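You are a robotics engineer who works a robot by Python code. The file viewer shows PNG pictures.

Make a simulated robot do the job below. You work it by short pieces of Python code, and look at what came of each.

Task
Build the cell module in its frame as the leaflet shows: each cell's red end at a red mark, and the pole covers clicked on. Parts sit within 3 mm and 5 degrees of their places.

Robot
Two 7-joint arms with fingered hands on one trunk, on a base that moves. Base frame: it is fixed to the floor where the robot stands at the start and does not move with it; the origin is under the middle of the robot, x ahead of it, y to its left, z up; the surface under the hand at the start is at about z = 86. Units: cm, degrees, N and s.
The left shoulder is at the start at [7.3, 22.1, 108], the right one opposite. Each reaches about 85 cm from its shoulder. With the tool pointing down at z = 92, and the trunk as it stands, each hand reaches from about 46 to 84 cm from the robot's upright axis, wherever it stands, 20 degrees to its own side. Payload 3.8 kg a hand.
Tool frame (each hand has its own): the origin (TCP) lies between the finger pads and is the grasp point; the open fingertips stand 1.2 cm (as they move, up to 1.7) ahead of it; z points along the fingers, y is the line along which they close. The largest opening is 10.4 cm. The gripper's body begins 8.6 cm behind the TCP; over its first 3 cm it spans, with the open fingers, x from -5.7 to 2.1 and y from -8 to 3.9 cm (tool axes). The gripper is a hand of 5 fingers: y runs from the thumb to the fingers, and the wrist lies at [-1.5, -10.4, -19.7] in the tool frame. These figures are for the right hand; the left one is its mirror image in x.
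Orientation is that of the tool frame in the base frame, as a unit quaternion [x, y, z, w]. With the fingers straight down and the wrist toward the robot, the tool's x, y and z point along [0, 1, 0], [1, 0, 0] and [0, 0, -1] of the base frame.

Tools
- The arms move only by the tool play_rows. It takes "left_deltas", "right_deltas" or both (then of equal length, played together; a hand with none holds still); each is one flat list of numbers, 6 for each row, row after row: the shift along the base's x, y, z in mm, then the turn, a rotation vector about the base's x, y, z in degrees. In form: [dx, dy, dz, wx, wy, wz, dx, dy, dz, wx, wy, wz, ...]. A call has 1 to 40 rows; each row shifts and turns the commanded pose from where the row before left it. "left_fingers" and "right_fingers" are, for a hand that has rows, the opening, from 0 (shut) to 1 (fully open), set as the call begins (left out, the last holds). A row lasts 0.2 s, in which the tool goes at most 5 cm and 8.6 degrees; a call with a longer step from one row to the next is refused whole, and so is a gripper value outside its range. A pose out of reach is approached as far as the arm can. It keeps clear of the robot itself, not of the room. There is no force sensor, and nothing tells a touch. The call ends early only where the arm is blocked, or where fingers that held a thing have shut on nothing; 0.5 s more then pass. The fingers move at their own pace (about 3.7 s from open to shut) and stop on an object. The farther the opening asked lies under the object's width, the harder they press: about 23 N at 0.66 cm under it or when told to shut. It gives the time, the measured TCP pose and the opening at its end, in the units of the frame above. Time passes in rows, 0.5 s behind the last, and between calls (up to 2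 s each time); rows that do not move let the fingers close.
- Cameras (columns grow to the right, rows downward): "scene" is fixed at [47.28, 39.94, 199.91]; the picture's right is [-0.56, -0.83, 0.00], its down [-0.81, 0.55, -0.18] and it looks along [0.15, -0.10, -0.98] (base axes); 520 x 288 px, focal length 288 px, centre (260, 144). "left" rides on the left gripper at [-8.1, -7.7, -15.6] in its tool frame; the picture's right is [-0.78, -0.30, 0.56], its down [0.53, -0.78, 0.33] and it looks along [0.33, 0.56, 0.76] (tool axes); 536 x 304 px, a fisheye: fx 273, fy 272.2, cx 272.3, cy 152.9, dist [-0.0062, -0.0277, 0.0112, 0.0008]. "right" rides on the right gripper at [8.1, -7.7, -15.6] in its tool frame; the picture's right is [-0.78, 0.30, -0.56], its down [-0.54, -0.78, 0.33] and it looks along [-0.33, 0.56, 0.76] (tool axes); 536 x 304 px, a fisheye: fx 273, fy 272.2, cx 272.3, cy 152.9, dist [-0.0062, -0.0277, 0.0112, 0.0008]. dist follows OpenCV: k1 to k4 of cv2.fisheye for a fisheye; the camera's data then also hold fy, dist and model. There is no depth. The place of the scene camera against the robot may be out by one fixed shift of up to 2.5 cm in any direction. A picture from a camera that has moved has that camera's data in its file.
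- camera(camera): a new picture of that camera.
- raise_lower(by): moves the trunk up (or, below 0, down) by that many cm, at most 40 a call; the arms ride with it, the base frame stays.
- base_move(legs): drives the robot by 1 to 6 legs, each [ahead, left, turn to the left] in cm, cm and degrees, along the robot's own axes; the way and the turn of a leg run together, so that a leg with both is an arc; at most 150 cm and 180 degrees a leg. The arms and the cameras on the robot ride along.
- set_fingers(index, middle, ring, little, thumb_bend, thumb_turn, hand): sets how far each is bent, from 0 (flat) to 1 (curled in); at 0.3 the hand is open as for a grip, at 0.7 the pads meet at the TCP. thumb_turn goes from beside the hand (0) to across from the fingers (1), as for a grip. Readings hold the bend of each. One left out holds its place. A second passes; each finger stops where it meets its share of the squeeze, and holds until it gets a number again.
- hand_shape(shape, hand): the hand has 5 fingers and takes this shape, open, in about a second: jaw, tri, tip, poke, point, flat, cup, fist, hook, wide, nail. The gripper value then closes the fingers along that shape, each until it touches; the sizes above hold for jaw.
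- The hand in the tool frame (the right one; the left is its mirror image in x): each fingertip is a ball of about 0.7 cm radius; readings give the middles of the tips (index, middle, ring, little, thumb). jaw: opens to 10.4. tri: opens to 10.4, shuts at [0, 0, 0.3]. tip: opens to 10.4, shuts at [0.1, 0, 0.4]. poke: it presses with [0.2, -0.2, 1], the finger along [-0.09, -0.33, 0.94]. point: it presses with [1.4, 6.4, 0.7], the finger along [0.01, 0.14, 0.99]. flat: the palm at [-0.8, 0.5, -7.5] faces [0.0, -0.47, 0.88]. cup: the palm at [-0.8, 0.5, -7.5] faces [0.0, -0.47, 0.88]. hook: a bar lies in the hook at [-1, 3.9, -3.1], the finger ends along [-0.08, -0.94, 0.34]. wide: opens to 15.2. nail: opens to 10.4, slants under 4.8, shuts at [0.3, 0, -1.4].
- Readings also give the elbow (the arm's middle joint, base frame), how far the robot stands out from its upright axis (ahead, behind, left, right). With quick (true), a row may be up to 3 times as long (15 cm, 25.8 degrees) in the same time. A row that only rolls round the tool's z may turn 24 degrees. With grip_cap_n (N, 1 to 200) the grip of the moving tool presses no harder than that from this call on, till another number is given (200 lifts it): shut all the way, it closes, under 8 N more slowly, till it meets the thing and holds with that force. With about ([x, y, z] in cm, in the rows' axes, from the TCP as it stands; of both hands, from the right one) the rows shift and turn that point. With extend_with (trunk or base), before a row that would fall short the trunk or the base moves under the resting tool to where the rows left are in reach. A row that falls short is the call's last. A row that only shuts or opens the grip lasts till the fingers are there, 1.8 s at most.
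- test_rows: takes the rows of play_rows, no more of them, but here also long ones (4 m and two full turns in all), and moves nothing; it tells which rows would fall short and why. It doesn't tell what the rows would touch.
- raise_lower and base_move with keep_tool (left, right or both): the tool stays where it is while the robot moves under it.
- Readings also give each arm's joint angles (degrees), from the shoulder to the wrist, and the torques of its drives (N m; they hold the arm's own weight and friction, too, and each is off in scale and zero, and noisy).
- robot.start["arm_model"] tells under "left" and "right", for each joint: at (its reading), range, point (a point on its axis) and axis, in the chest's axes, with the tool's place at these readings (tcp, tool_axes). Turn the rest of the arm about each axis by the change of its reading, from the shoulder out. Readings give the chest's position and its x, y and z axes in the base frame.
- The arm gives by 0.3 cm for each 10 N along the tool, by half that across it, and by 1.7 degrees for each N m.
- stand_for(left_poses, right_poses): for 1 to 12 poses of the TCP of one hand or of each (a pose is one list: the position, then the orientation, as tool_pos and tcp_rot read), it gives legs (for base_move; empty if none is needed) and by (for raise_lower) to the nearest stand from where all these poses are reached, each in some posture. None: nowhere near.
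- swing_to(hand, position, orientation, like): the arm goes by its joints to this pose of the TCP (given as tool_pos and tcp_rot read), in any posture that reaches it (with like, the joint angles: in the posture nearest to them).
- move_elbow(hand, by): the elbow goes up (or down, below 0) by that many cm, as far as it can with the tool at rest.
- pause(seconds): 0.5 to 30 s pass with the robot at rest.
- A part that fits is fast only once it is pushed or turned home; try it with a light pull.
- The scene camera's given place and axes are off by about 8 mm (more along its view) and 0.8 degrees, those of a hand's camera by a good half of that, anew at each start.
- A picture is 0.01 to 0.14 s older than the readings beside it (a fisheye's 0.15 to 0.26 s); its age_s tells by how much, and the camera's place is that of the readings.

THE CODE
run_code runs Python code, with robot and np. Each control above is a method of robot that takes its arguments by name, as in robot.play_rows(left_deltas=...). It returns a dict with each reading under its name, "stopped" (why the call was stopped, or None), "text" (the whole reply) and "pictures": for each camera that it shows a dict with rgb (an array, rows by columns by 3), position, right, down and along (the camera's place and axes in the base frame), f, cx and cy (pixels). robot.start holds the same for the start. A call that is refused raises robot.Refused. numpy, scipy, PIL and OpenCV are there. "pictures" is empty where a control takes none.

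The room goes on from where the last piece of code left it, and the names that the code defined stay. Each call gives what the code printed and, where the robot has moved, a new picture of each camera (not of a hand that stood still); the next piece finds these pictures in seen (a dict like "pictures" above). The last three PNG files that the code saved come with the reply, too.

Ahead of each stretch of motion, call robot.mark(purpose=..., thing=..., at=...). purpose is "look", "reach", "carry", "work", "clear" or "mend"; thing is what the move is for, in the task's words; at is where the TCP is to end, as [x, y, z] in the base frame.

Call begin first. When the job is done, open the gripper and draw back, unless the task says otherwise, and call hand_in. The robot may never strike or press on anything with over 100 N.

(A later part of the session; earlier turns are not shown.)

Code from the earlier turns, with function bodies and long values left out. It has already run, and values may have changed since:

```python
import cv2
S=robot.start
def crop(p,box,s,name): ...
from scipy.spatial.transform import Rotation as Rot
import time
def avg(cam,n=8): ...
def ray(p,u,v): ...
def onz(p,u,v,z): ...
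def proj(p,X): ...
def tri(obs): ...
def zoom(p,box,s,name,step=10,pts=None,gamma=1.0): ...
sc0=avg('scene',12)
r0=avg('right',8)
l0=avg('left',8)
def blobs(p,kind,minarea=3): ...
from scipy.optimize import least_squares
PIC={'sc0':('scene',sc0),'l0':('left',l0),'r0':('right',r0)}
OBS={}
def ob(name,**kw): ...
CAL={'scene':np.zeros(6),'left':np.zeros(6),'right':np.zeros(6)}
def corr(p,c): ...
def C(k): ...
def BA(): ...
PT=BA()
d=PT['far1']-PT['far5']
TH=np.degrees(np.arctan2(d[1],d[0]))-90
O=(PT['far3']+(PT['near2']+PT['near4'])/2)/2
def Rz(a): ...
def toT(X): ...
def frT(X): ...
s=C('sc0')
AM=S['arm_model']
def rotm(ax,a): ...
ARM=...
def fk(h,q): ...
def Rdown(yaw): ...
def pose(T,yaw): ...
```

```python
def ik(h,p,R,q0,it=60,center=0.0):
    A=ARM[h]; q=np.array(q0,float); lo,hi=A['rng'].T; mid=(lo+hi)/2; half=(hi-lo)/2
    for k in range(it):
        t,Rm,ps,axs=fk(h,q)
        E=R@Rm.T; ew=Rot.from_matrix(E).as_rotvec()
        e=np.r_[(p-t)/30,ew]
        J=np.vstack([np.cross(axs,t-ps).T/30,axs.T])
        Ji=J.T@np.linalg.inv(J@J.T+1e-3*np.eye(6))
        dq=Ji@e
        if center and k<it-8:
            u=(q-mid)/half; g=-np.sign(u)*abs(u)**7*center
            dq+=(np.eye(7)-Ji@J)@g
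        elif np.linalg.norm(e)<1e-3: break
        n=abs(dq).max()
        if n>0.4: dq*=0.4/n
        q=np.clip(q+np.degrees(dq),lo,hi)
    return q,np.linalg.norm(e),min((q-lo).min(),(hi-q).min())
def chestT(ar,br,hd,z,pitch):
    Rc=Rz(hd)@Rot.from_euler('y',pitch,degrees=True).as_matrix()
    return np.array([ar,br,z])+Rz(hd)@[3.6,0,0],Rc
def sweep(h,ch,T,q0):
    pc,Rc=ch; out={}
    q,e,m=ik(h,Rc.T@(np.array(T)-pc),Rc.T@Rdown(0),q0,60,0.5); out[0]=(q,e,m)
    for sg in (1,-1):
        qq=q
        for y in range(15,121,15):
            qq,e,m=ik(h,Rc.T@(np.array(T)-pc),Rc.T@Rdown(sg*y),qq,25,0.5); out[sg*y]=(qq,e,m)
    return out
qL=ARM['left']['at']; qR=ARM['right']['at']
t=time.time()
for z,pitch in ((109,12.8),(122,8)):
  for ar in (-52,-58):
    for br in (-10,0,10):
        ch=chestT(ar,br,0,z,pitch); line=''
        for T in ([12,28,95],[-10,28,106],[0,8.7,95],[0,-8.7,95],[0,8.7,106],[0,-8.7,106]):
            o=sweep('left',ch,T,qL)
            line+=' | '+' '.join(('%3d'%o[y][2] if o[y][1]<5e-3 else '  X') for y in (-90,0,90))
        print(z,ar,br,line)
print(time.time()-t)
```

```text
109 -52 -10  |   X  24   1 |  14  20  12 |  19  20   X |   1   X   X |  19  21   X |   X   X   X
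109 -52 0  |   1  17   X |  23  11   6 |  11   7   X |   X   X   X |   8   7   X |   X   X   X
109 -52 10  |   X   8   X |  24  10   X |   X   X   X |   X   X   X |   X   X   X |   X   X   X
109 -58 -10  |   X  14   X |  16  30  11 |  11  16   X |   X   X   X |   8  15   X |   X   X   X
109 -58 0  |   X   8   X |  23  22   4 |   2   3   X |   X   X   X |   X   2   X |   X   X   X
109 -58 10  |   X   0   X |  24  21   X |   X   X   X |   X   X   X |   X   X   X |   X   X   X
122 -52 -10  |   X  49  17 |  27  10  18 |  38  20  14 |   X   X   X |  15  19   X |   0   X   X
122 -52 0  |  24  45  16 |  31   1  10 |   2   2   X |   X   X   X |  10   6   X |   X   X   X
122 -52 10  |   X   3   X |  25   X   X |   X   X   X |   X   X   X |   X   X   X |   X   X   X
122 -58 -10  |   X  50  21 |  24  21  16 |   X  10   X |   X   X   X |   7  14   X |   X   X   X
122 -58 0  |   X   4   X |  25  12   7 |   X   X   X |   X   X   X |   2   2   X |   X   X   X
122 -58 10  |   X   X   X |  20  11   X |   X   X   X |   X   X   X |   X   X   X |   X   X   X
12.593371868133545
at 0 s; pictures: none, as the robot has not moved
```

```python
t=time.time()
for z,pitch in ((109,12.8),(116,10),(123,8)):
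  for ar in (-50,-55):
    for br,hd in ((-16,0),(-22,0),(-8,-10),(0,-20)):
        ch=chestT(ar,br,hd,z,pitch); line=''
        for T in ([12,28,95],[12,28,106],[-10,28,106],[0,8.7,95],[0,-8.7,95],[0,8.7,106],[0,-8.7,106]):
            o=sweep('left',ch,T,qL)
            line+=' | '+' '.join(('%3d'%o[y][2] if o[y][1]<5e-3 else '  X') for y in (-90,0,90))
        print(z,ar,br,hd,line)
print(time.time()-t)
ch=chestT(-52,-20,0,116,10)
for T in ([0,-8.7,95],[12,28,95]):
    o=sweep('left',ch,T,qL)
    for y in sorted(o): print(y,o[y][0].round(0),round(o[y][1],3))
```

```text
109 -50 -16 0  |   X  30   7 |   X  27   3 |   6  20  15 |  24  16   3 |  11   6   X |  23  25   0 |   9   6   X
109 -50 -22 0  |   X  32   9 |   X  28   5 |   3  20   X |  24  19   9 |  19  16   X |  23  27   5 |  17  15   X
109 -50 -8 -10  |  13  42   6 |   7  38   9 |   3  11  11 |  31   8   3 |  15   5   X |  27  17   0 |  13   4   X
109 -50 0 -20  |  28  30  15 |  17  28  10 |   5   1   7 |  26   4   2 |  17   3   X |  31  13   X |  16   2   X
109 -55 -16 0  |   X  21   X |   X  18   X |  10  24  14 |  16  26   X |   5   3   X |  18  25   X |   2   2   X
109 -55 -22 0  |   X  20   X |   X  16   X |   3  24  17 |  17  30   5 |  12  12   X |  20  30   2 |   9  11   X
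109 -55 -8 -10  |   X  34   8 |   X  31   4 |   6  16  12 |  26  19   1 |  10   3   X |  26  27   X |   8   2   X
109 -55 0 -20  |  16  42   4 |  12  38   8 |   6   8   9 |  34  13   1 |  14   3   X |  30  22   X |  12   2   X
116 -50 -16 0  |   X  45  16 |   X  29   6 |  11  18   9 |  30  15  11 |  10   4   X |  23  18   2 |  11   6   X
116 -50 -22 0  |   X  46  17 |   X  31   8 |   6  26   X |  26  18   9 |  13  13   X |  23  21   8 |  18  16   X
116 -50 -8 -10  |  17  42  10 |  14  43  12 |   8   4   X |  34   7  10 |  13   2   X |  29  10   2 |  15   5   X
116 -50 0 -20  |  24  29  18 |  25  31  14 |   9   X   X |  25   2   2 |  14   0   X |  28   6   1 |  17   3   X
116 -55 -16 0  |   X  45  18 |   X  20   X |  17  26  18 |  10  23   X |   4   1   X |  16  26   X |   4   3   X
116 -55 -22 0  |   X  45  21 |   X  19   X |  11  31  23 |  25  28  11 |   7   9   X |  17  32   4 |  11  12   X
116 -55 -8 -10  |   X  46  14 |   X  33   7 |  12  11  16 |  36  17  10 |   9   1   X |  26  21   0 |  10   3   X
116 -55 0 -20  |  20  41   9 |  19  42  12 |  12   0   X |  37  12   9 |  12   1   X |  32  16   0 |  13   2   X
123 -50 -16 0  |   X  51  17 |   X  42  15 |  17  15   0 |  34  17  12 |   3   0   X |  20  15   3 |  10   5   X
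123 -50 -22 0  |   X  51  18 |   X  43  16 |  13  25   1 |  30  19  11 |  44  18  10 |  23  18   7 |  14  14   X
123 -50 -8 -10  |  21  43  13 |  15  42   8 |  14   0   X |  36   9   8 |   7   X   X |  34   7   9 |  14   3   X
123 -50 0 -20  |  29  31   9 |  27  29  17 |  14   X   X |  27   4   X |  10   X   X |  25   2   2 |  15   1   X
123 -55 -16 0  |   X  51  19 |   X  19   X |  26  23  22 |  32  28  13 |   X   X   X |  12  24   X |   4   2   X
123 -55 -22 0  |   X  52  25 |   X  42  20 |  20  32  25 |  28  30  13 |   0   5   X |  23  29  10 |   8  10   X
123 -55 -8 -10  |   X  50  15 |   X  42  12 |  17   8   X |  40  19  12 |   2   X   X |  22  17   1 |   9   2   X
123 -55 0 -20  |  24  43  12 |  13  41   6 |  16   X   X |  39  14   7 |   5   X   X |  32  12   2 |  12   1   X
23.52383017539978
-120 [-62. 143.  63.  81. 145. -74. -91.] 0.001
-105 [-59. 138.  60.  88. 144. -63. -78.] 0.001
-90 [-56. 134.  57.  96. 140. -52. -63.] 0.001
-75 [-51. 131.  53. 103. 132. -42. -44.] 0.0
-60 [-45. 131.  47. 110. 118. -33. -18.] 0.0
-45 [-41. 132.  44. 115.  97. -31.  15.] 0.0
-30 [-41. 133.  45. 120.  78. -36.  47.] 0.0
-15 [-42. 135.  48. 122.  68. -47.  71.] 0.0
0 [-45. 138.  52. 122.  65. -58.  88.] 0.0
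15 [-49. 142.  56. 120.  66. -70. 102.] 0.0
30 [-52. 146.  60. 117.  69. -81. 114.] 0.001
45 [-57. 147.  65. 112.  73. -91. 125.] 0.084
60 [ -60.  147.   68.  106.   78. -100.  136.] 0.186
75 [ -63.  147.   70.   99.   84. -106.  147.] 0.281
90 [ -65.  147.   71.   93.   90. -110.  158.] 0.36
105 [ -66.  147.   71.   87.   98. -113.  169.] 0.42
120 [ -64.  147.   67.   81.  108. -111.  172.] 0.416
-120 [  94.   41.  -48.   27.   74. -115. -131.] 0.307
-105 [ 102.   33.  -49.    4.   71. -113. -129.] 0.282
-90 [  90.   43.  -40.   27.   79. -112. -105.] 0.23
-75 [  99.   35.  -44.    4.   78. -102. -104.] 0.159
-60 [ 87.  44. -41.  27.  86. -93. -81.] 0.052
-45 [ 82.  49. -42.  36.  88. -83. -65.] 0.0
-30 [ 72.  55. -36.  53.  83. -76. -43.] 0.0
-15 [ 65.  58. -32.  65.  75. -70. -22.] 0.0
0 [ 60.  59. -30.  72.  64. -69.  -1.] 0.0
15 [ 62.  61. -35.  77.  55. -70.  20.] 0.0
30 [ 65.  60. -41.  79.  47. -75.  40.] 0.0
45 [ 71.  59. -49.  78.  41. -81.  56.] 0.0
60 [ 79.  56. -59.  74.  40. -88.  72.] 0.0
75 [ 89.  52. -74.  68.  44. -93.  86.] 0.0
90 [ 99.  46. -89.  58.  53. -97. 100.] 0.0
105 [103.  38. -99.  44.  62. -99. 108.] 0.0
120 [ 100.   21.  -95.   11.   60. -101.  107.] 0.006
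at 0 s; pictures: none, as the robot has not moved
```

```python
t=time.time()
q1=np.array([90,40,-45,90,75,-80,40.])
for z,pitch in ((109,12.8),(116,10),(123,8),(130,5)):
  for ar in (-50,-55):
    for br,hd in ((-12,0),(-18,0),(-24,0),(-15,-10)):
        ch=chestT(ar,br,hd,z,pitch); line=''
        for T in ([12,28,95],[12,28,106],[-10,28,106],[0,8.7,95],[0,-8.7,95],[0,8.7,106],[0,-8.7,106]):
            o=sweep('left',ch,T,q1)
            line+=' | '+' '.join(('%3d'%o[y][2] if o[y][1]<5e-3 else '  X') for y in (-90,0,90))
        print(z,ar,br,hd,line)
print(time.time()-t)
ch=chestT(-52,-20,0,120,10)
for T in ([0,-8.7,95],[0,8.7,95]):
    o=sweep('left',ch,T,q1)
    for y in sorted(o): print(y,o[y][0].round(0),round(o[y][1],3))
```

```text
109 -50 -12 0  |   X  43  12 |   X  34   7 |   5  19  13 |  30  16  10 |  40  25  12 |  22  24   3 |  31  27   3
109 -50 -18 0  |   X  44  14 |   X  34   9 |   X  27  15 |  26  17   7 |  37  20  13 |  18  25   1 |  28  27   4
109 -50 -24 0  |   X  44  16 |   X  33  12 |   X  34  18 |  20  20   5 |  34  17  12 |  13  27   0 |  25  25   4
109 -50 -15 -10  |   4  50   8 |   X  30   2 |   8  21  12 |  30   9   1 |  35  14  12 |  18  18   X |  30  22   3
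109 -55 -12 0  |   X  43  15 |   X  35  10 |   6  27  13 |  28  27  10 |  37  33   8 |  20  29   4 |  28  29   0
109 -55 -18 0  |   X  44  17 |   X  35  14 |   1  35  15 |  24  28   9 |  34  31  10 |  16  30   3 |  26  29   3
109 -55 -24 0  |   X  44  22 |   X  33   X |   X  40  18 |  20  31   8 |  31  28  11 |  11  30   3 |  23  29   4
109 -55 -15 -10  |   X  45  12 |   X  32   7 |   0  27  14 |  26  19   4 |  38  24  10 |  17  24   X |  28  25   2
116 -50 -12 0  |   X  51  15 |   X  39  10 |  15  12  17 |  36  14  12 |  44  24  13 |  28  18   8 |  37  27   9
116 -50 -18 0  |   X  52  17 |   X  40  12 |   9  21  19 |  31  15  10 |  42  18  13 |  23  19   6 |  34  22  10
116 -50 -24 0  |   X  52  19 |   X  40  15 |   1  31  21 |  26  19   8 |  40  15  15 |  18  22   3 |  31  19  10
116 -50 -15 -10  |  10  50  11 |   X  42   6 |  13  14  13 |  38   7   5 |  33  12   7 |  25  11   0 |  37  16   9
116 -55 -12 0  |   X  50  18 |   X  41  13 |  13  20   X |  33  25  13 |  42  34  12 |  25  29   8 |  34  32   6
116 -55 -18 0  |   X  51  20 |   X  41  16 |   7  29  19 |  28  26  12 |  39  29  14 |  21  30   7 |  31  32   8
116 -55 -24 0  |   X  50  25 |   X  41  19 |   2  39  22 |  24  30  11 |  36  26  14 |  17  33   6 |  28  29   9
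116 -55 -15 -10  |   X  55  16 |   X  40  10 |  11  21  18 |  32  18   7 |  44  22  13 |  23  21   2 |  34  25   7
123 -50 -12 0  |   X  55  18 |   X  47  14 |  25   9   X |  41  16  13 |  46  26   9 |  33  14  12 |  42  24  14
123 -50 -18 0  |   X  61  19 |   X  48  15 |  18  18  18 |  36  17  11 |  44  20   9 |  28  16   9 |  40  19  15
123 -50 -24 0  |   X  60  22 |   X  48  18 |  11  28  21 |  31  21  11 |  44  17  11 |  23  19   7 |  37  15  14
123 -50 -15 -10  |  13  52  16 |   7  50   9 |  20  11  10 |  40   9   8 |  35  14   2 |  35   7   4 |  34  12  10
123 -55 -12 0  |   X  58  20 |   X  47  16 |  22  17   0 |  37  27  14 |  47  35  13 |  30  26  12 |  39  34  10
123 -55 -18 0  |   X  59  23 |   X  47  19 |  16  26   0 |  33  28  13 |  44  31  15 |  26  27  10 |  37  29  12
123 -55 -24 0  |   X  47  25 |   X  47  23 |   9  36   6 |  28  32  13 |  41  28  15 |  22  30   9 |  34  26  12
123 -55 -15 -10  |   X  65  19 |   X  50  14 |  20  18  20 |  38  20  10 |  48  24  11 |  29  18   6 |  41  22  12
130 -50 -12 0  |   X  60  19 |   X  54  17 |  34   9   2 |  46  21  12 |  51  31   7 |  38  15  13 |  45  24  11
130 -50 -18 0  |   X  69  23 |   X  56  18 |  28  18  11 |  42  23  12 |  49  25   8 |  33  16  11 |  43  19  11
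130 -50 -24 0  |   X  60  28 |   X  56  21 |  21  29  20 |  36  26  12 |  49  22  11 |  28  19  10 |  42  16  13
130 -50 -15 -10  |   X  57  21 |  12  51  13 |  29  11  10 |  45  15   9 |  40  19   1 |  39   8   7 |  34  12   5
130 -55 -12 0  |   X  65  24 |   X  54  19 |  30  17   5 |  42  32  14 |  51  38  13 |  35  26  13 |  44  34  13
130 -55 -18 0  |   X  55  28 |   X  55  21 |  24  26   8 |  37  33  14 |  49  36  14 |  30  27  13 |  42  30  15
130 -55 -24 0  |   X  39   X |   X  50  27 |  17  36  15 |  32  36  15 |  45  33  14 |  26  30  12 |  38  27  14
130 -55 -15 -10  |   X  70  24 |   X  60  17 |  29  18  16 |  44  25  12 |  53  29  10 |  35  18   9 |  46  23  12
34.86205744743347
-120 [ 84.  39. -73.  80. 113. -87. -80.] 0.0
-105 [ 79.  43. -68.  88. 108. -80. -65.] 0.0
-90 [ 77.  48. -67.  95. 103. -71. -50.] 0.0
-75 [ 78.  53. -70. 103.  96. -62. -32.] 0.0
-60 [ 80.  56. -74. 109.  86. -56. -11.] 0.0
-45 [ 81.  58. -77. 115.  72. -56.  13.] 0.0
-30 [ 83.  57. -79. 119.  59. -60.  36.] 0.0
-15 [ 84.  55. -81. 121.  50. -69.  56.] 0.0
0 [ 85.  50. -82. 122.  45. -80.  73.] 0.0
15 [ 93.  45. -90. 120.  46. -88.  91.] 0.0
30 [ 103.   39. -101.  116.   53.  -93.  109.] 0.0
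45 [ 111.   32. -109.  111.   63.  -95.  125.] 0.0
60 [ 115.   25. -114.  104.   74.  -97.  138.] 0.0
75 [ 118.   19. -118.   97.   85.  -98.  148.] 0.0
90 [ 120.   14. -122.   90.   97.  -99.  157.] 0.0
105 [ 121.   10. -126.   82.  108.  -99.  165.] 0.001
120 [ 122.    7. -131.   75.  119.  -99.  172.] 0.007
-120 [  87.   55.  -78.   73.  119.  -97. -100.] 0.0
-105 [ 76.  59. -64.  80. 114. -91. -86.] 0.0
-90 [ 66.  62. -52.  87. 110. -84. -72.] 0.0
-75 [ 61.  67. -48.  94. 106. -74. -57.] 0.0
-60 [ 59.  73. -50. 101. 102. -63. -41.] 0.0
-45 [ 59.  77. -52. 108.  94. -55. -21.] 0.0
-30 [ 59.  79. -54. 114.  80. -52.   3.] 0.0
-15 [ 59.  79. -54. 119.  66. -55.  27.] 0.0
0 [ 59.  77. -54. 122.  54. -64.  48.] 0.0
15 [ 62.  73. -57. 123.  46. -75.  65.] 0.0
30 [ 69.  69. -64. 123.  43. -87.  81.] 0.0
45 [ 83.  65. -79. 120.  45. -95.  98.] 0.0
60 [100.  59. -98. 115.  54. -99. 115.] 0.0
75 [ 111.   53. -110.  110.   64. -101.  131.] 0.0
90 [ 115.   47. -116.  103.   75. -103.  143.] 0.0
105 [ 117.   42. -120.   96.   86. -104.  154.] 0.0
120 [ 119.   37. -124.   88.   96. -104.  164.] 0.001
at 0 s; pictures: none, as the robot has not moved
```

```python
q1r=q1*[1,1,1,1,-1,-1,-1]
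def marg(h,ch,T,yaw):
    pc,Rc=ch; best=-1
    seeds=[q1,np.array([70,55,-55,90,105,-75,-50.]),np.array([118,25,-118,95,88,-100,150.]),np.array([110,10,-70,70,110,-80,40.])]
    for q0 in seeds:
        if h=='right': q0=q0*[1,1,1,1,-1,-1,-1]
        q,e,m=ik(h,Rc.T@(np.array(T)-pc),Rc.T@Rdown(yaw),q0,40,0.5)
        if e<5e-3: best=max(best,m)
    return best
for z,pitch in ((123,8),(128,5)):
  for ar in (-52,-55):
    for br in (-8,-12,-16):
        ch=chestT(ar,br,0,z,pitch)
        R_=[marg('right',ch,T,y) for T,y in (([-10,-25.8,96],0),([4.3,-25.8,96],0),([-10,-25.8,107],0),([0,6.5,96],90),([0,6.5,107],90),([0,-6.5,107],90),([11.7,-48.4,89],90),([0,0,98],90),([-6.2,-49,87],30),([5.5,-8.7,98],60))]
        L_=[marg('left',ch,T,y) for T,y in (([12.3,28.3,95],0),([0,8.7,106],90),([0,0,106],90),([0,-8.7,106],90),([0,-8.7,95],90),([0,4.3,106],-90),([17.2,-2.5,87],-60),([-5.5,8.7,98],-60))]
        print(z,ar,br,'R',np.round(R_),'L',np.round(L_))
```

```text
123 -52 -8 R [ 0. 30. -1. 25. 19. 26. -1. 25. 26. 13.] L [58. 13. 14. 11. 13. 43. 37. 23.]
123 -52 -12 R [ 2. 32.  1. 23. 20. 23. -1. 24.  9. 11.] L [63. 12. 14. 13. 13. 40. 41. 24.]
123 -52 -16 R [ 4. 34.  3. 15. 16. 20. -1. 23. -1.  9.] L [68. 11. 14. 14. 13. 38. 41. 27.]
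123 -55 -8 R [ 6. 37.  5. 27. 26. 30. -1. 31. 23. 14.] L [64. 13. 13.  8. 11. 40. -1. 29.]
123 -55 -12 R [ 8. 36.  7. 19. 20. 28. -1. 30. 10. 13.] L [66. 12. 13. 11. 14. 38. -1. 31.]
123 -55 -16 R [10. 36.  9. 10. 11. 26. -1. 24. -1. 10.] L [64. 11. 13. 12. 15. 35. -1. 33.]
128 -52 -8 R [ 4. 27. -1. 28. 21. 27. -1. 29. 29. 16.] L [62. 15. 16. 13. 13. 47. 24. 25.]
128 -52 -12 R [ 5. 27.  0. 22. 21. 24. -1. 28. 11. 14.] L [66. 14. 16. 15. 12. 45. 28. 27.]
128 -52 -16 R [ 8. 27.  3. 14. 16. 22. -1. 26. 14. 11.] L [69. 12. 15. 16. 12. 43. 28. 29.]
128 -55 -8 R [10. 30.  4. 26. 27. 32. -1. 34. 27. 17.] L [67. 14. 14. 10. 11. 45. -1. 32.]
128 -55 -12 R [11. 30.  6. 18. 20. 30. -1. 30. 13. 15.] L [66. 14. 15. 13. 14. 42. -1. 33.]
128 -55 -16 R [13. 30.  8.  7. 11. 28. -1. 23. 19. 13.] L [60. 13. 14. 14. 15. 40. -1. 36.]
at 0 s; pictures: none, as the robot has not moved
```

```python
LAST=dict(S)
def keep(r):
    global LAST
    LAST={k:v for k,v in r.items() if k!='pictures'}
    if r.get('stopped'): print('STOPPED',r['stopped'])
    return r
def fl(x): return [float(round(v,3)) for v in np.ravel(x)]
goal=frT([-54,-11,0]); cur=np.array(S['robot x, y, heading']); d=Rz(-TH/2)@np.r_[goal[:2]-cur[:2],0]/0.997
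robot.mark(purpose='reach',thing='cell',at=fl(frT([-10.5,28.2,95])))
r=keep(robot.base_move(legs=[fl([d[0],d[1],TH])])); print(r['robot x, y, heading'],goal)
r=keep(robot.raise_lower(by=15)); print(r['text'])
```

```text
[17.32, 36.06, -14.5] [17.31 35.98  0.  ]
time: 5.2
left_tool_pos: [61.0, 60.51, 128.78]
left_tcp_rot: [0.791, 0.612, 0.0, 0.001]
left_width: 10.36
left_shape: jaw
left_bend: [0.3, 0.3, 0.3, 0.3, 0.3, 0.97]
left_fingertips: [[-0.59, 5.72, 0.31], [1.12, 5.93, 0.38], [2.82, 5.96, 0.0], [4.28, 5.7, -1.88], [0.06, -5.9, 0.26]]
left_joint angles: [30.8, 97.7, 15.7, 119.5, 99.8, -91.7, 31.4]
left_joint torques: [5.91, 7.75, 6.85, -1.8, -0.22, 0.74, 0.05]
left_elbow: [32.71, 84.39, 129.53]
right_tool_pos: [66.14, 26.51, 133.33]
right_tcp_rot: [0.791, 0.612, -0.002, -0.002]
right_width: 10.39
right_shape: jaw
right_bend: [0.3, 0.3, 0.3, 0.3, 0.3, 0.97]
right_fingertips: [[0.58, 5.82, 0.34], [-1.14, 5.85, 0.44], [-2.81, 5.94, 0.0], [-4.34, 5.73, -1.88], [0.04, -5.84, 0.16]]
right_joint angles: [121.9, 12.5, -76.9, 76.3, -100.5, 99.0, -118.0]
right_joint torques: [15.83, 1.04, 7.16, -1.94, -0.6, -0.37, 0.02]
right_elbow: [37.53, 3.79, 138.81]
trunk travel left (down, up): [-31.5, 14.2]
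robot x, y, heading: [17.31, 36.03, -14.5]
stands out: [57.4, 37.3, 58.0, 35.1]
chest position: [15.97, 36.19, 124.31]
chest axes: [[0.966, -0.2524, -0.0554], [0.2527, 0.9675, -0.0002], [0.0537, -0.0138, 0.9985]]
at 5 s; pictures: scene, right, left
```

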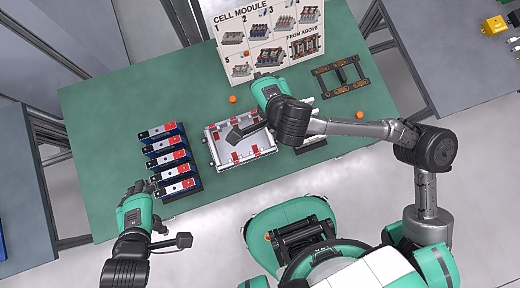

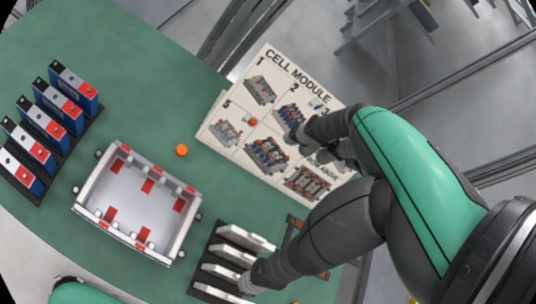

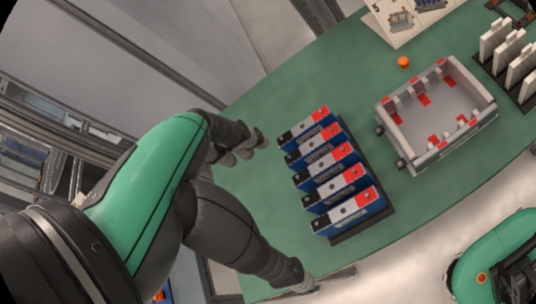

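```python
l1=avg('left',4); r1=avg('right',4)
PIC['l1']=('left',l1); PIC['r1']=('right',r1)
def chest_now(): return toT(LAST['chest position']),Rz(-TH)@np.array(LAST['chest axes']).T
ch=chest_now(); print(ch[0])
for da in (0,3,5):
    c2=(ch[0]+[da,0,0],ch[1])
    R_=[marg('right',c2,T,y) for T,y in (([-10,-25.8,96],0),([4.3,-25.8,96],0),([-10,-25.8,107],0),([0,6.5,96],90),([0,6.5,107],90),([0,-6.5,107],90),([11.7,-48.4,89],90),([0,0,98],90),([-6.2,-49,87],30),([5.5,-8.7,98],60))]
    L_=[marg('left',c2,T,y) for T,y in (([12.3,28.3,95],0),([0,8.7,106],90),([0,0,106],90),([0,-8.7,106],90),([0,-8.7,95],90),([0,4.3,106],-90),([17.2,-2.5,87],-60),([17.2,-2.5,87],-20),([-5.5,8.7,98],-60))]
    print(da,'R',np.round(R_),'L',np.round(L_))
zoom(l1,(260,40,510,260),5,'a.png',pts=[proj(C('l1'),v) for v in PT.values()])
zoom(r1,(0,50,290,304),4.5,'b.png',pts=[proj(C('r1'),v) for v in PT.values()])
zoom(r1,(190,35,360,215),6,'c.png')
```

```text
[-55.35 -11.15 124.31]
0 R [16. 38. 13. 13. 15. 36. -1. 28. 15. 16.] L [55. 13. 12.  8. 11. 36. -1. -1. 41.]
3 R [10. 35.  7. 20. 21. 30. -1. 32. 14. 14.] L [67. 13. 13. 10. 13. 39. -1. 38. 34.]
5 R [ 6. 33.  3. 23. 24. 27. -1. 28. 13. 13.] L [68. 13. 14. 12. 14. 41.  9. 43. 29.]
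at 5 s; pictures: a.png, b.png, c.png
```

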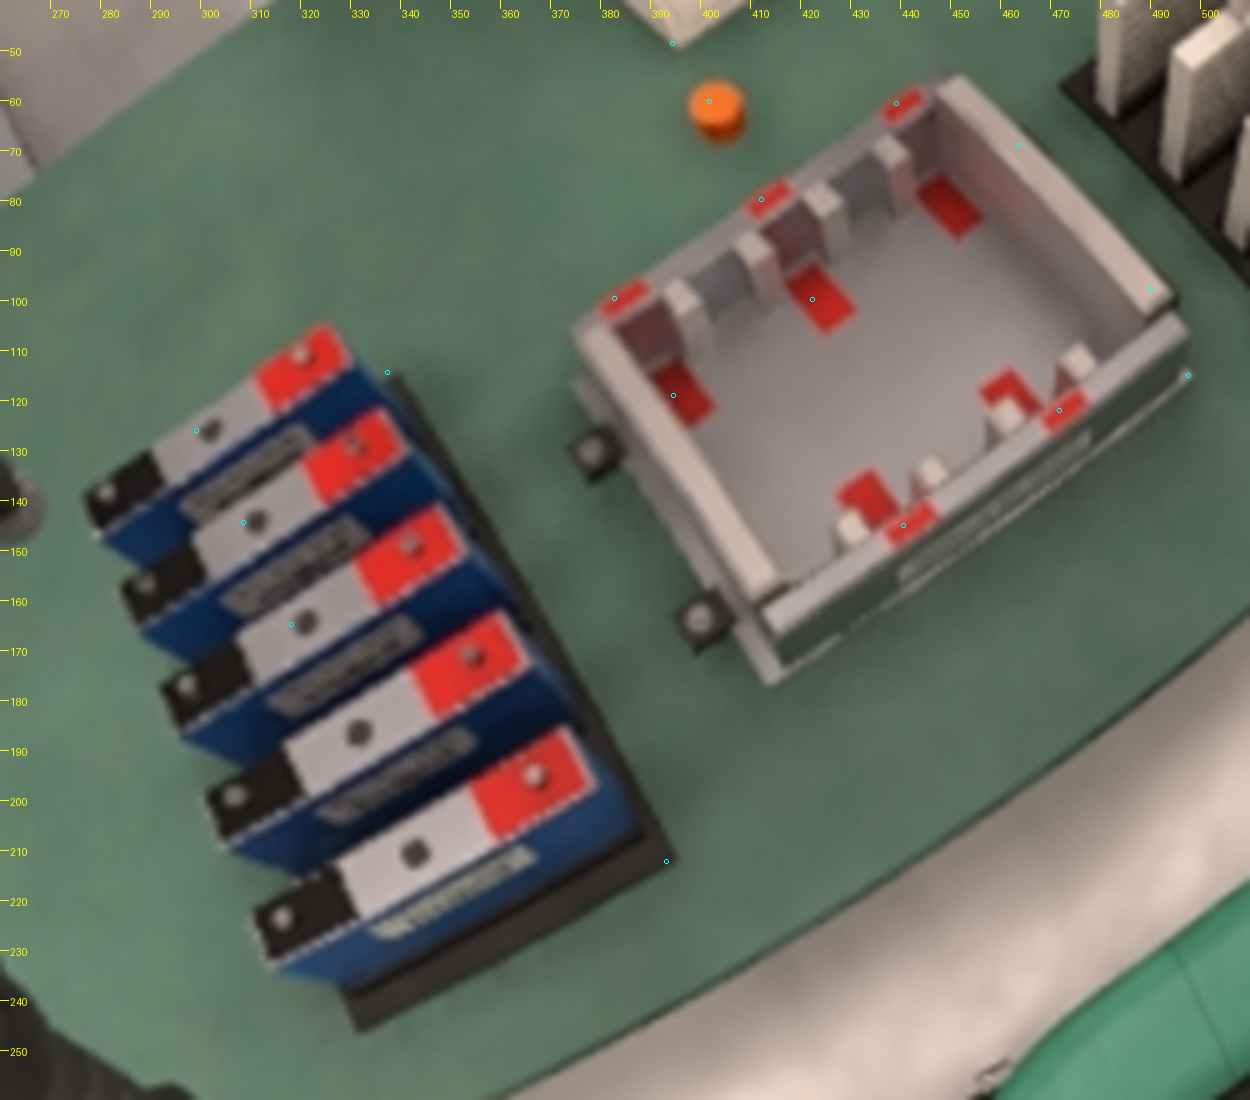

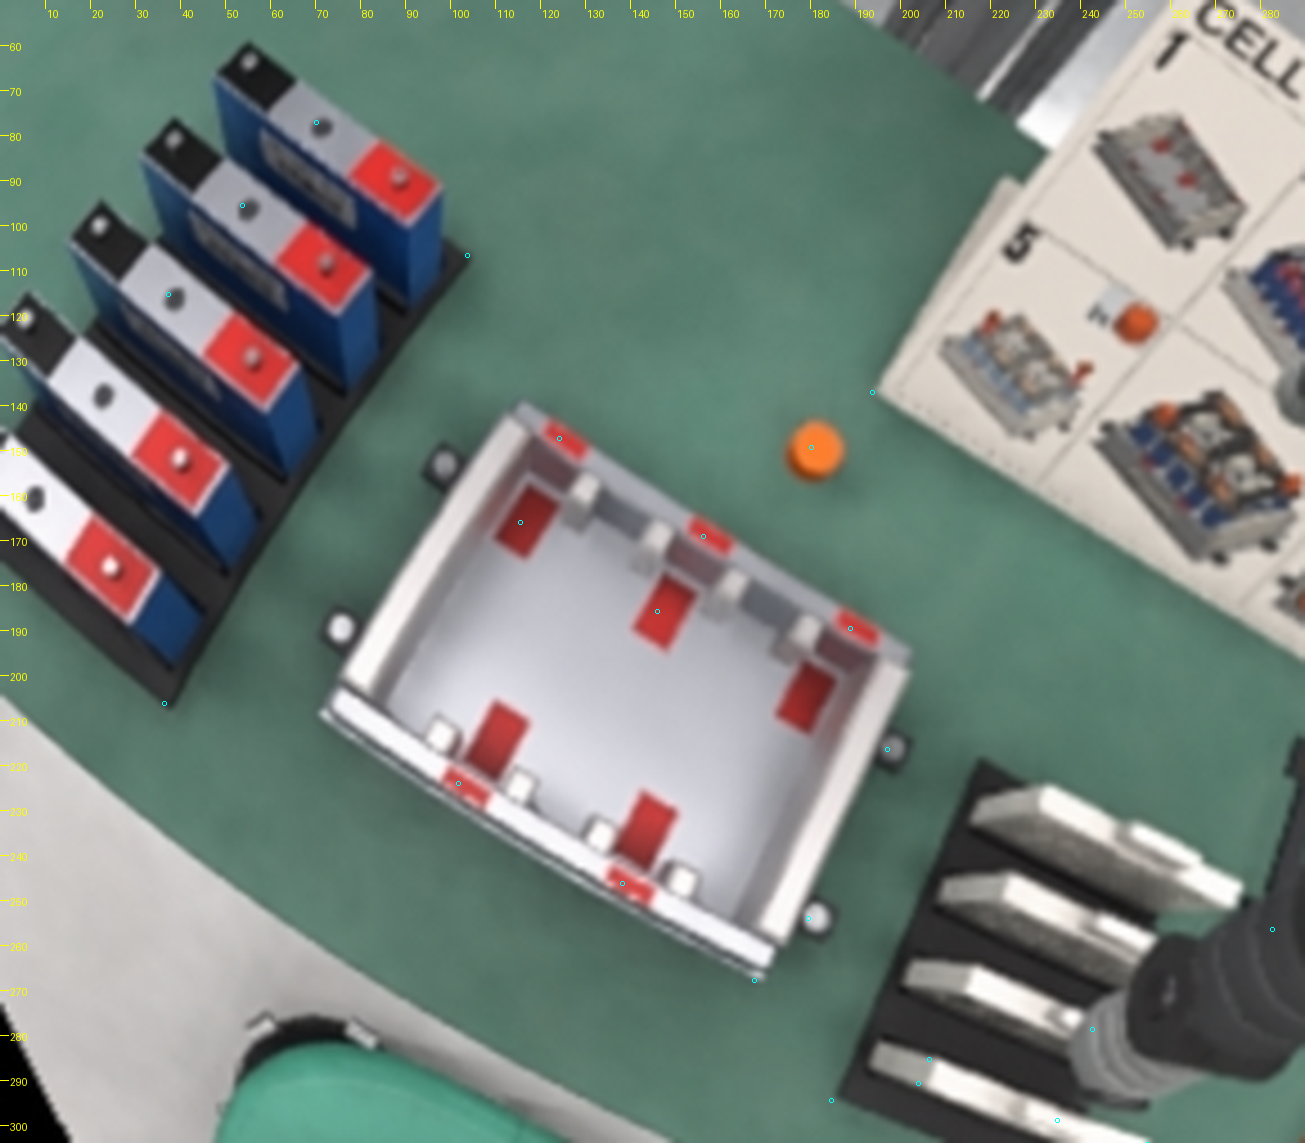

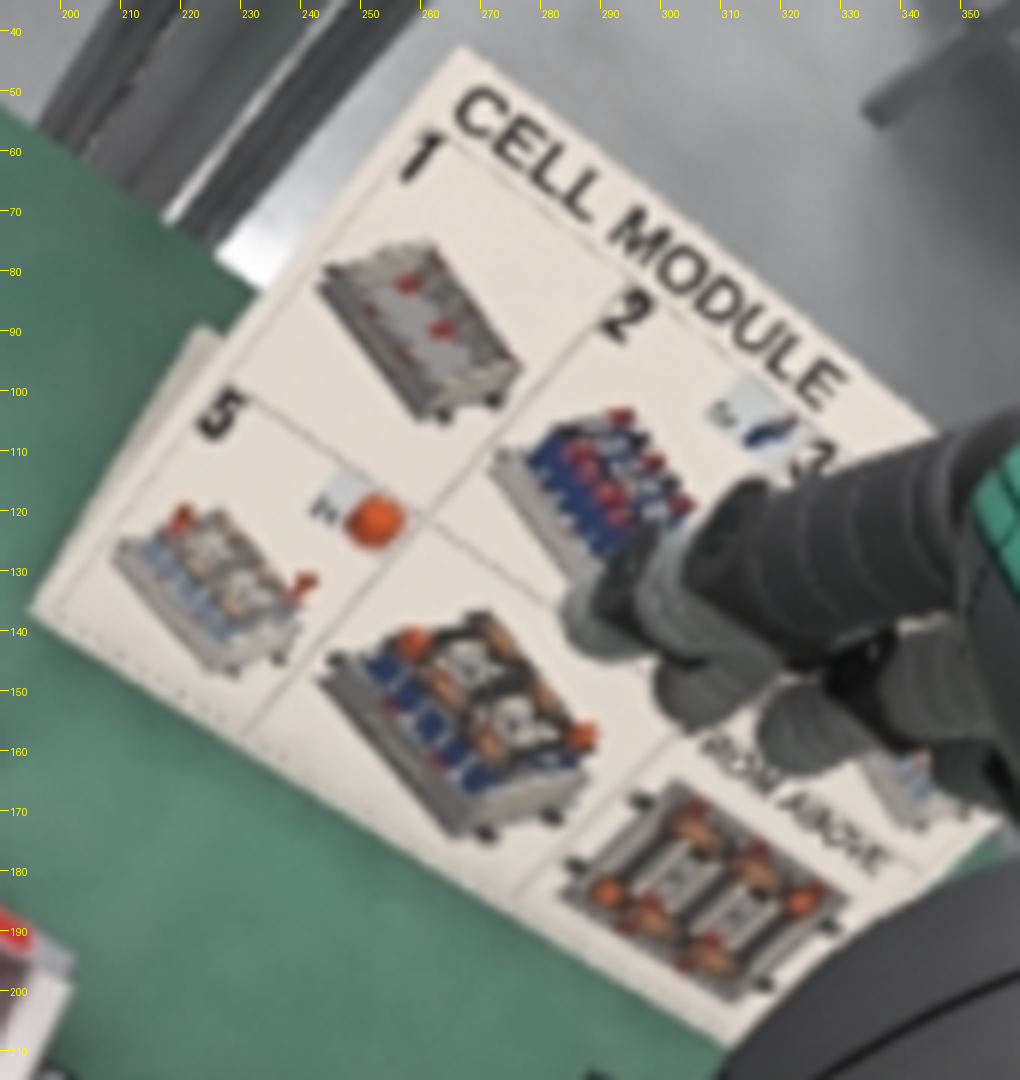

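```python
def cent(p,uv,kind,rad=8):
    # weighted centroid of the blob nearest uv
    a=p['flt'] if 'flt' in p else p['rgb'].astype(float)
    u,v=uv; H,W=a.shape[:2]
    if kind=='red':
        s=(a[...,0]-a[...,1]); ok=abs(a[...,1]-a[...,2])<25
    elif kind=='dark':
        s=-a.mean(2); ok=np.ones((H,W),bool)
    yy,xx=np.mgrid[:H,:W]; d=np.hypot(xx+.5-u,yy+.5-v)
    if kind=='dark':
        for it in range(3):
            d=np.hypot(xx+.5-u,yy+.5-v); bg=np.median(s[(d>rad-1)&(d<rad)]); pk=s[d<2].max()
            w=np.clip((s-bg)/(pk-bg)-0.25,0,0.5)*(d<rad); u=(w*(xx+.5)).sum()/w.sum(); v=(w*(yy+.5)).sum()/w.sum()
        return (u,v)
    pk=s[d<3].max(); m=(s>0.3*pk)&ok
    n,lab=cv2.connectedComponents(m.astype(np.uint8)); i=lab[d<3][np.argmax(s[d<3])]
    w=np.clip(s/pk-0.3,0,0.4)*(lab==i)
    return ((w*(xx+.5)).sum()/w.sum(),(w*(yy+.5)).sum()/w.sum())
for n in ('far1','far3','far5','floor3'):
    for k in ('l1','r1'): ob(n,**{k:cent(PIC[k][1],proj(C(k),PT[n])+[1.5,0],'red')})
ob('floor1',r1=cent(r1,(117,166),'red'))
ob('floor5',r1=cent(r1,(179,205),'red'),l1=cent(l1,(450,81),'red'),sc0=(256.77,122.31))
ob('near2',l1=(442.1,144.7),r1=(103.3,224.7)); ob('near4',l1=(473,122),r1=(140,246.6))
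ob('cov1',l1=(403.3,60.6),r1=(181.3,149.6)); ob('leaf',l1=(395.5,50),r1=(194.3,137))
ob('boltRF',r1=(198.2,216.3)); ob('boltRN',r1=(181.3,253.8))
ob('boltLF',r1=(98.7,153.2),l1=(378.5,129.8),sc0=(203.7,140.5)); ob('boltLN',r1=(75.7,189.6),l1=(399.9,163.7),sc0=(211.6,163.8))
ob('crackNR',l1=(395.7,212),r1=(37.5,207.5)); ob('crackFR',r1=(105,107.5),l1=(339.5,114.5)); ob('crackNL',l1=(332,246.5),sc0=(163.6,204.6))
ob('rackNL',r1=(186.3,294.3)); ob('rackFL',r1=(217.5,218.3),l1=(471.6,57.3),l0=(367.7,27),sc0=(278,109.3))
for i,(a,b,c) in enumerate(zip([(343,210.5),(331.7,186.5),(321,164.5),(311.4,144.2),(302,126)],[(7.8,160.7),(23,137.8),(38.7,116.3),(55,96.5),(71.4,78.3)],[(174.5,188.1),(169.9,173.3),(165.4,158.7),(161.2,144.5),(156.8,130.4)])):
    ob('vent%d'%(i+1),l1=cent(l1,a,'dark',4),r1=cent(r1,b,'dark',4),sc0=c)
ob('poleR1',l1=(366.6,194.8),r1=(24.4,175.8)); ob('poleR2',l1=(354.2,170.7),r1=(40,151.5)); ob('poleR3',l1=(342,148.6),r1=(56,129));ob('poleR5',l1=(320.2,111),r1=(88.4,89))
ob('poleB2',l1=(307,199),r1=(5.6,120.6)); ob('poleB3',l1=(297.2,177),r1=(22,100)); ob('poleB5',l1=(281.3,138.6),r1=(55.3,63.8))
ob('c1NR',l1=(379.4,197.3),r1=(28.5,188.3)); ob('c1FR',l1=(373.4,185),r1=(36,176.8))
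ob('c3NR',l1=(353.6,150.3),r1=(59,140.5),l0=(206.5,102.5)); ob('c3FR',l1=(348.2,140.5),r1=(67,130.6),l0=(206.5,92.5)); ob('c3NL',l1=(295.6,187),r1=(15,103.5)); ob('c3FL',l1=(291.5,176.5),r1=(22.5,94))
STAND={'sc0':0,'l0':0,'r0':0,'l1':1,'r1':1}; ODO={0:np.zeros(3),1:np.zeros(3)}; REF=1; PN={}
def odo(p,o):
    R=Rz(o[2]); q=dict(p); q['position']=R@(p['position']-O)+O+[o[0],o[1],0]
    for k in ('right','down','along'): q[k]=R@p[k]
    return q
def C(k): 
    return odo(corr(PIC[k][1],CAL[PIC[k][0]]+PN.get(k,0)),ODO[STAND[k]])
def BA(show=True):
    names=[n for n in OBS if len(OBS[n])>1]
    X0=np.array([tri([(C(k),*uv) for k,uv in OBS[n].items()])[0] for n in names])
    cams=['scene','left','right']; sts=[s for s in ODO if s!=REF]
    pics=[k for k in PIC if any(k in OBS[n] for n in names)]
    idx={k:[i for i,n in enumerate(names) if k in OBS[n]] for k in pics}; uvs={k:np.array([OBS[names[i]][k] for i in idx[k]]) for k in pics}
    sig=np.r_[[1.5,1.5,2,.8,.8,.8],[.3,.3,.4,.4,.4,.4]*2,[1,1,.7]*len(sts),[.04,.04,.04,.1,.1,.1]*len(pics)]
    n0=len(sig); n1=18+3*len(sts)
    def f(x):
        r=[x[:n0]/sig]; X=x[n0:].reshape(-1,3)
        for j,k in enumerate(pics):
            i=cams.index(PIC[k][0]); o=x[18+3*sts.index(STAND[k]):][:3] if STAND[k]!=REF else np.zeros(3)
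            c=odo(corr(PIC[k][1],x[6*i:6*i+6]+x[n1+6*j:n1+6*j+6]),o)
            r.append(np.ravel(proj(c,X[idx[k]])-uvs[k])/0.3)
        return np.concatenate(r)
    s=least_squares(f,np.r_[np.concatenate([CAL[c] for c in cams]),np.ravel([ODO[t] for t in sts]),np.zeros(6*len(pics)),np.ravel(X0)],loss='soft_l1',f_scale=2)
    for i,c in enumerate(cams): CAL[c]=s.x[6*i:6*i+6]
    for i,t in enumerate(sts): ODO[t]=s.x[18+3*i:21+3*i]
    ODO[REF]=np.zeros(3)
    for j,k in enumerate(pics): PN[k]=s.x[n1+6*j:n1+6*j+6]
    sd=np.sqrt(np.diag(np.linalg.inv(s.jac.T@s.jac)))
    print('rms px',np.sqrt(np.mean(s.fun[n0:]**2))*.3, CAL,ODO,'sd',sd[6:18],'sd pt',sd[n0:n0+3])
    return {n:s.x[n0+3*i:n0+3+3*i] for i,n in enumerate(names)}
PT=BA()
d=PT['far1']-PT['far5']; print(np.degrees(np.arctan2(d[1],d[0]))-90)
for n,v in PT.items(): print(n,toT(v))
```

```text
rms px 0.15838616240430262 {'scene': array([ 0.47, -1.06,  1.42,  0.31, -0.1 ,  0.44]), 'left': array([-0.02, -0.2 , -0.46,  0.41,  0.1 , -0.11]), 'right': array([-0.33,  0.02,  0.14, -0.1 , -0.26, -0.22])} {0: array([ 0.47, -0.01,  0.1 ]), 1: array([0., 0., 0.])} sd [0.23 0.26 0.31 0.31 0.25 0.27 0.28 0.23 0.3  0.25 0.29 0.26] sd pt [0.35 0.4  0.62]
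-14.823787845595817
far1 [ 7.94  8.29 91.62]
far3 [ 7.98 -0.2  91.66]
far5 [ 8.   -8.7  91.78]
near2 [-8.44  3.91 91.74]
near4 [-8.39 -4.66 91.8 ]
floor1 [ 4.69  8.21 87.01]
floor3 [ 4.72 -0.26 86.98]
boltRF [  4.73 -13.91  87.78]
boltRN [ -5.12 -14.01  87.69]
cov1 [16.74 -2.69 88.24]
cov2 [ -6.2  -48.53  88.2 ]
spNL [-10.68 -19.69  95.5 ]
spFL [ -9.42 -19.71  95.59]
spNR [-10.78 -31.57  95.8 ]
spFR [ -9.31 -31.63  95.63]
tab1 [ -9.89 -25.62  97.67]
tab2 [ -5.26 -25.58  97.78]
rackNL [-13.22 -19.04  86.95]
rackNR [-13.   -32.32  86.86]
leaf [22.61 -3.96 86.57]
baseNR [ -9.2  -12.99  86.95]
vent5 [11.69 27.55 95.93]
vent4 [ 6.09 27.47 96.  ]
vent3 [ 0.55 27.42 96.04]
crackNR [-13.81  19.22  86.67]
crackFR [15.06 19.43 86.68]
hF1 [ 16.81 -39.25  87.6 ]
hF2 [ 16.81 -43.56  87.63]
hF3 [ 16.85 -47.71  87.61]
hF4 [ 16.91 -52.04  87.56]
hN1 [  5.98 -39.58  87.72]
hN2 [  5.99 -43.75  87.22]
hN3 [  5.89 -47.95  87.53]
hN4 [  6.14 -52.39  86.99]
floor5 [ 4.83 -8.77 86.98]
boltLF [ 4.44 13.35 88.04]
boltLN [-5.34 13.32 87.82]
crackNL [-13.98  35.15  87.19]
rackFL [  7.02 -18.8   86.76]
vent1 [-10.58  27.28  96.14]
vent2 [-5.02 27.34 96.11]
poleR1 [-10.52  21.78  97.3 ]
poleR2 [-4.92 21.86 97.  ]
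poleR3 [ 0.61 21.92 96.95]
poleR5 [11.65 22.07 96.91]
poleB2 [-5.08 32.78 97.32]
poleB3 [ 0.53 33.04 96.97]
poleB5 [11.69 33.24 96.58]
c1NR [-11.85  20.03  96.23]
c1FR [-9.13 19.97 96.1 ]
c3NR [-0.56 20.26 95.71]
c3FR [ 1.98 20.11 96.01]
c3NL [-0.81 34.56 95.99]
c3FL [ 1.74 34.44 96.31]
at 5 s; pictures: none, as the robot has not moved
```

```python
from scipy.spatial.transform import Slerp
def cur(h):
    return toT(LAST[h+'_tool_pos']), Rz(-TH)@Rot.from_quat(LAST[h+'_tcp_rot']).as_matrix()
def ypr(R):
    E=R@Rdown(0).T; y=np.degrees(np.arctan2(E[1,0]-E[0,1],E[0,0]+E[1,1]))
    tl=np.degrees(Rot.from_matrix(E@Rz(-y)).as_rotvec()); return np.array([y,tl[0],tl[1]])
def Rof(y,ta=0,tb=0): return Rot.from_rotvec(np.radians([ta,tb,0])).as_matrix()@Rdown(y)
def st(h):
    p,R=cur(h); return np.r_[p,ypr(R)]
def full(w): return np.r_[w,np.zeros(6-len(w))].astype(float)
def samples(start,wps,v=3.0,w=7.5,n=None,smooth=True):
    W=np.array([full(start)]+[full(x) for x in wps])
    vs=np.broadcast_to(v,(len(wps),))
    c=np.r_[0,np.cumsum([max(np.linalg.norm(b[:3]-a[:3])/vv,np.linalg.norm(b[3:]-a[3:])/w,1e-3) for a,b,vv in zip(W[:-1],W[1:],vs)])]
    m=int(np.ceil(c[-1])); 
    if n: m=max(m,n-(1 if smooth else 0))
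    s=np.linspace(0,c[-1],m+1); Q=np.stack([np.interp(s,c,W[:,i]) for i in range(6)],1)
    if smooth: Q=np.vstack([Q[:1],(Q[:-1]+Q[1:])/2,Q[-1:]])
    return Q
def rows_of(Q):
    out=[]
    for a,b in zip(Q[:-1],Q[1:]):
        dp=Rz(TH)@(b[:3]-a[:3])*10; dw=Rz(TH)@np.degrees(Rot.from_matrix(Rof(*b[3:])@Rof(*a[3:]).T).as_rotvec())
        out.append(np.r_[dp,dw])
    return np.array(out)
CMD={'left':st('left'),'right':st('right')}
def go(left=None,right=None,lw=None,rw=None,v=3.0,w=7.5,test=False,extra=0,vr=None,**kw):
    Qs={}; vv={'left':v,'right':v if vr is None else vr}
    for h,wp in (('left',left),('right',right)):
        if wp is not None: Qs[h]=samples(CMD[h],wp,vv[h],w)
    n=max(len(q)-1 for q in Qs.values()); args=dict(kw)
    for h,wp in (('left',left),('right',right)):
        if wp is not None:
            R=rows_of(Qs[h]); R=np.vstack([R,np.zeros((n+extra-len(R),6))]); args[h+'_deltas']=fl(R)
    if test: return robot.test_rows(**args)['text']
    if lw is not None: args['left_fingers']=float(np.clip(lw/10.4,0,1))
    if rw is not None: args['right_fingers']=float(np.clip(rw/10.4,0,1))
    r=keep(robot.play_rows(**args))
    for h in Qs:
        CMD[h]=Qs[h][-1].copy() if not r.get('stopped') else st(h)
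        print(h,'rows',n+extra,'at',st(h),'err',st(h)-Qs[h][-1],'w',r[h+'_width'],'q',r[h+'_joint angles'])
    return r
print(CMD)
print(go(left=[[-10.6,27.5,101,0]],right=[[-10,-38,112,45]],test=True))
Q=np.array([full(x) for x in [CMD['left'],[-10.6,27.5,95,0],[-10.6,27.5,106,0],[0,-8.7,106,90],[0,-8.7,95,90]]])
print(robot.test_rows(left_deltas=fl(rows_of(Q)),right_deltas=fl(np.vstack([rows_of(np.array([CMD['right'],full([-10,-38,112,45])])),np.zeros((3,6))])))['text'])
```

```text
{'left': array([-18.17,  24.02, 128.78,   0.49,  -0.07,  -0.09]), 'right': array([ -4.39,  -7.49, 133.33,   0.49,  -0.04,   0.32])}
right hand would fall short: row 12, 13, 14 (row 12: joint 7 at its end (1 is at the shoulder); short by 1.8 cm and 2.0 degrees; another posture of the arm reaches the last pose; with extend_with the robot looks for a place from which the rows are in reach)
left fingertips at the last pose, as now bent (base frame): [[74.5, 59.9, 100.8], [75.1, 61.5, 100.7], [75.6, 63.1, 101.1], [75.7, 64.6, 103.1], [63.4, 63.5, 101.0]]
right fingertips at the last pose, as now bent (base frame): [[57.4, 1.9, 111.8], [58.3, 0.4, 111.7], [59.2, -1.0, 112.1], [59.7, -2.4, 114.0], [47.6, -4.5, 111.9]]
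right hand would fall short: row 1, 2, 3, 4 (row 1: joint 7 at its end (1 is at the shoulder); short by 6.0 cm and 8.0 degrees; another posture of the arm reaches the last pose; with extend_with the robot looks for a place from which the rows are in reach)
left fingertips at the last pose, as now bent (base frame): [[72.1, 29.7, 94.9], [70.4, 30.2, 94.8], [68.8, 30.8, 95.2], [67.3, 30.9, 97.1], [68.4, 18.6, 95.0]]
right fingertips at the last pose, as now bent (base frame): [[57.4, 1.9, 111.8], [58.4, 0.5, 111.7], [59.2, -1.0, 112.1], [59.8, -2.4, 114.0], [47.6, -4.4, 111.9]]
at 5 s; pictures: scene
```

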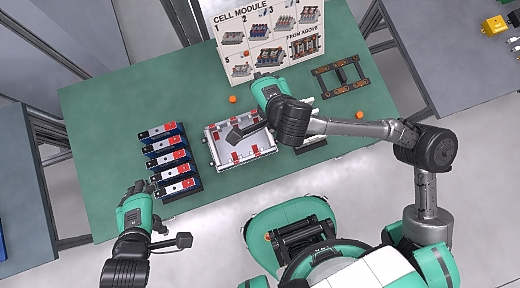

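```python
def tst(h,wps,start=None):
    Q=np.array([CMD[h]]+[full(x) for x in wps])
    r=robot.test_rows(**{h+'_deltas':fl(rows_of(Q))}); return r['text'].split('\n')[0][:260]
for wp in ([[-6,-18,124,50],[-10,-38,112,45]],
           [[-6,-18,124,60],[-10,-36,112,60]],
           [[-10,-36,112,60]],
           [[-6,-14,122,70],[-10,-36,112,60]],
           [[-12,-36,112,20]],
           [[-6,-14,122,70],[-10,-36,112,60],[-10,-25.7,102,0],[-10,-25.7,96,0],[-10,-25.7,108,0],[0,6.5,108,90],[0,6.5,96,90]],
           [[-6,-18,124,50],[-10,-38,112,45],[-10,-25.7,102,0],[-10,-25.7,96,0],[-10,-25.7,108,0],[0,6.5,108,90],[0,6.5,96,90]]):
    print(wp,tst('right',wp))
print(robot.test_rows(left_deltas=[0,0,-10,0,0,0]).keys())
for c,sl,y in ((-10.6,-8.7,90),(-5,-4.3,-90),(0.6,0,90),(6.3,4.3,-90),(12,8.7,90)):
    print(tst('left',[[c,27.5,101,0],[c,27.5,95,0],[c,27.5,106,0],[0,sl,106,y],[0,sl,95,y],[0,sl,101,y],[c+5,27.5,101,0]]))
```

```text
[[-6, -18, 124, 50], [-10, -38, 112, 45]] right hand would fall short: row 2 (row 2: joint 7 at its end (1 is at the shoulder); short by 17.4 cm and 3.0 degrees; another posture of the arm reaches the last pose; with extend_with the robot looks for a place from which the rows are in reach)
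[[-6, -18, 124, 60], [-10, -36, 112, 60]] right hand would fall short: row 1, 2 (row 1: joint 7 at its end (1 is at the shoulder); short by 1.7 cm and 7.0 degrees; another posture of the arm reaches the last pose; with extend_with the robot looks for a place from which the rows are in reach)
[[-10, -36, 112, 60]] right hand would fall short: row 1 (row 1: joint 7 at its end (1 is at the shoulder); short by 9.7 cm and 16.0 degrees; another posture of the arm reaches the last pose; with extend_with the robot looks for a place from which the rows are in reach)
[[-6, -14, 122, 70], [-10, -36, 112, 60]] right hand would fall short: row 1, 2 (row 1: joint 7 at its end (1 is at the shoulder); short by 2.7 cm and 14.0 degrees; another posture of the arm reaches the last pose; with extend_with the robot looks for a place from which the rows are in reach)
[[-12, -36, 112, 20]] every row is in reach
[[-6, -14, 122, 70], [-10, -36, 112, 60], [-10, -25.7, 102, 0], [-10, -25.7, 96, 0], [-10, -25.7, 108, 0], [0, 6.5, 108, 90], [0, 6.5, 96, 90]] right hand would fall short: row 1, 2, 3, 6, 7 (row 1: joint 7 at its end (1 is at the shoulder); short by 2.7 cm and 14.0 degrees; another posture of the arm reaches the last pose; with extend_with the robot looks for a place from which the rows are in reach)
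[[-6, -18, 124, 50], [-10, -38, 112, 45], [-10, -25.7, 102, 0], [-10, -25.7, 96, 0], [-10, -25.7, 108, 0], [0, 6.5, 108, 90], [0, 6.5, 96, 90]] right hand would fall short: row 2, 3, 6, 7 (row 2: joint 7 at its end (1 is at the shoulder); short by 17.4 cm and 3.0 degrees; another posture of the arm reaches the last pose; with extend_with the robot looks for a place from which the rows are in reach)
dict_keys(['stopped', 'text', 'every row is in reach', 'left fingertips at the last pose, as now bent (base frame)', 'pictures'])
every row is in reach
every row is in reach
left hand would fall short: row 4, 5, 6, 7 (row 4: joint 1, 2 at its end (1 is at the shoulder); short by 8.7 cm and 28.0 degrees; another posture of the arm reaches the last pose; with extend_with the robot looks for a place from which the rows are in reach)
left hand would fall short: row 5 (row 5: joint 1, 2 at its end (1 is at the shoulder); short by 2.6 cm and 0.0 degrees; another posture of the arm reaches the last pose; with extend_with the robot looks for a place from which the rows are in reach)
left hand would fall short: row 4, 5, 6, 7 (row 4: joint 1, 2 at its end (1 is at the shoulder); short by 5.1 cm and 20.0 degrees; another posture of the arm reaches the last pose; with extend_with the robot looks for a place from which the rows are in reach)
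at 5 s; pictures: scene
```

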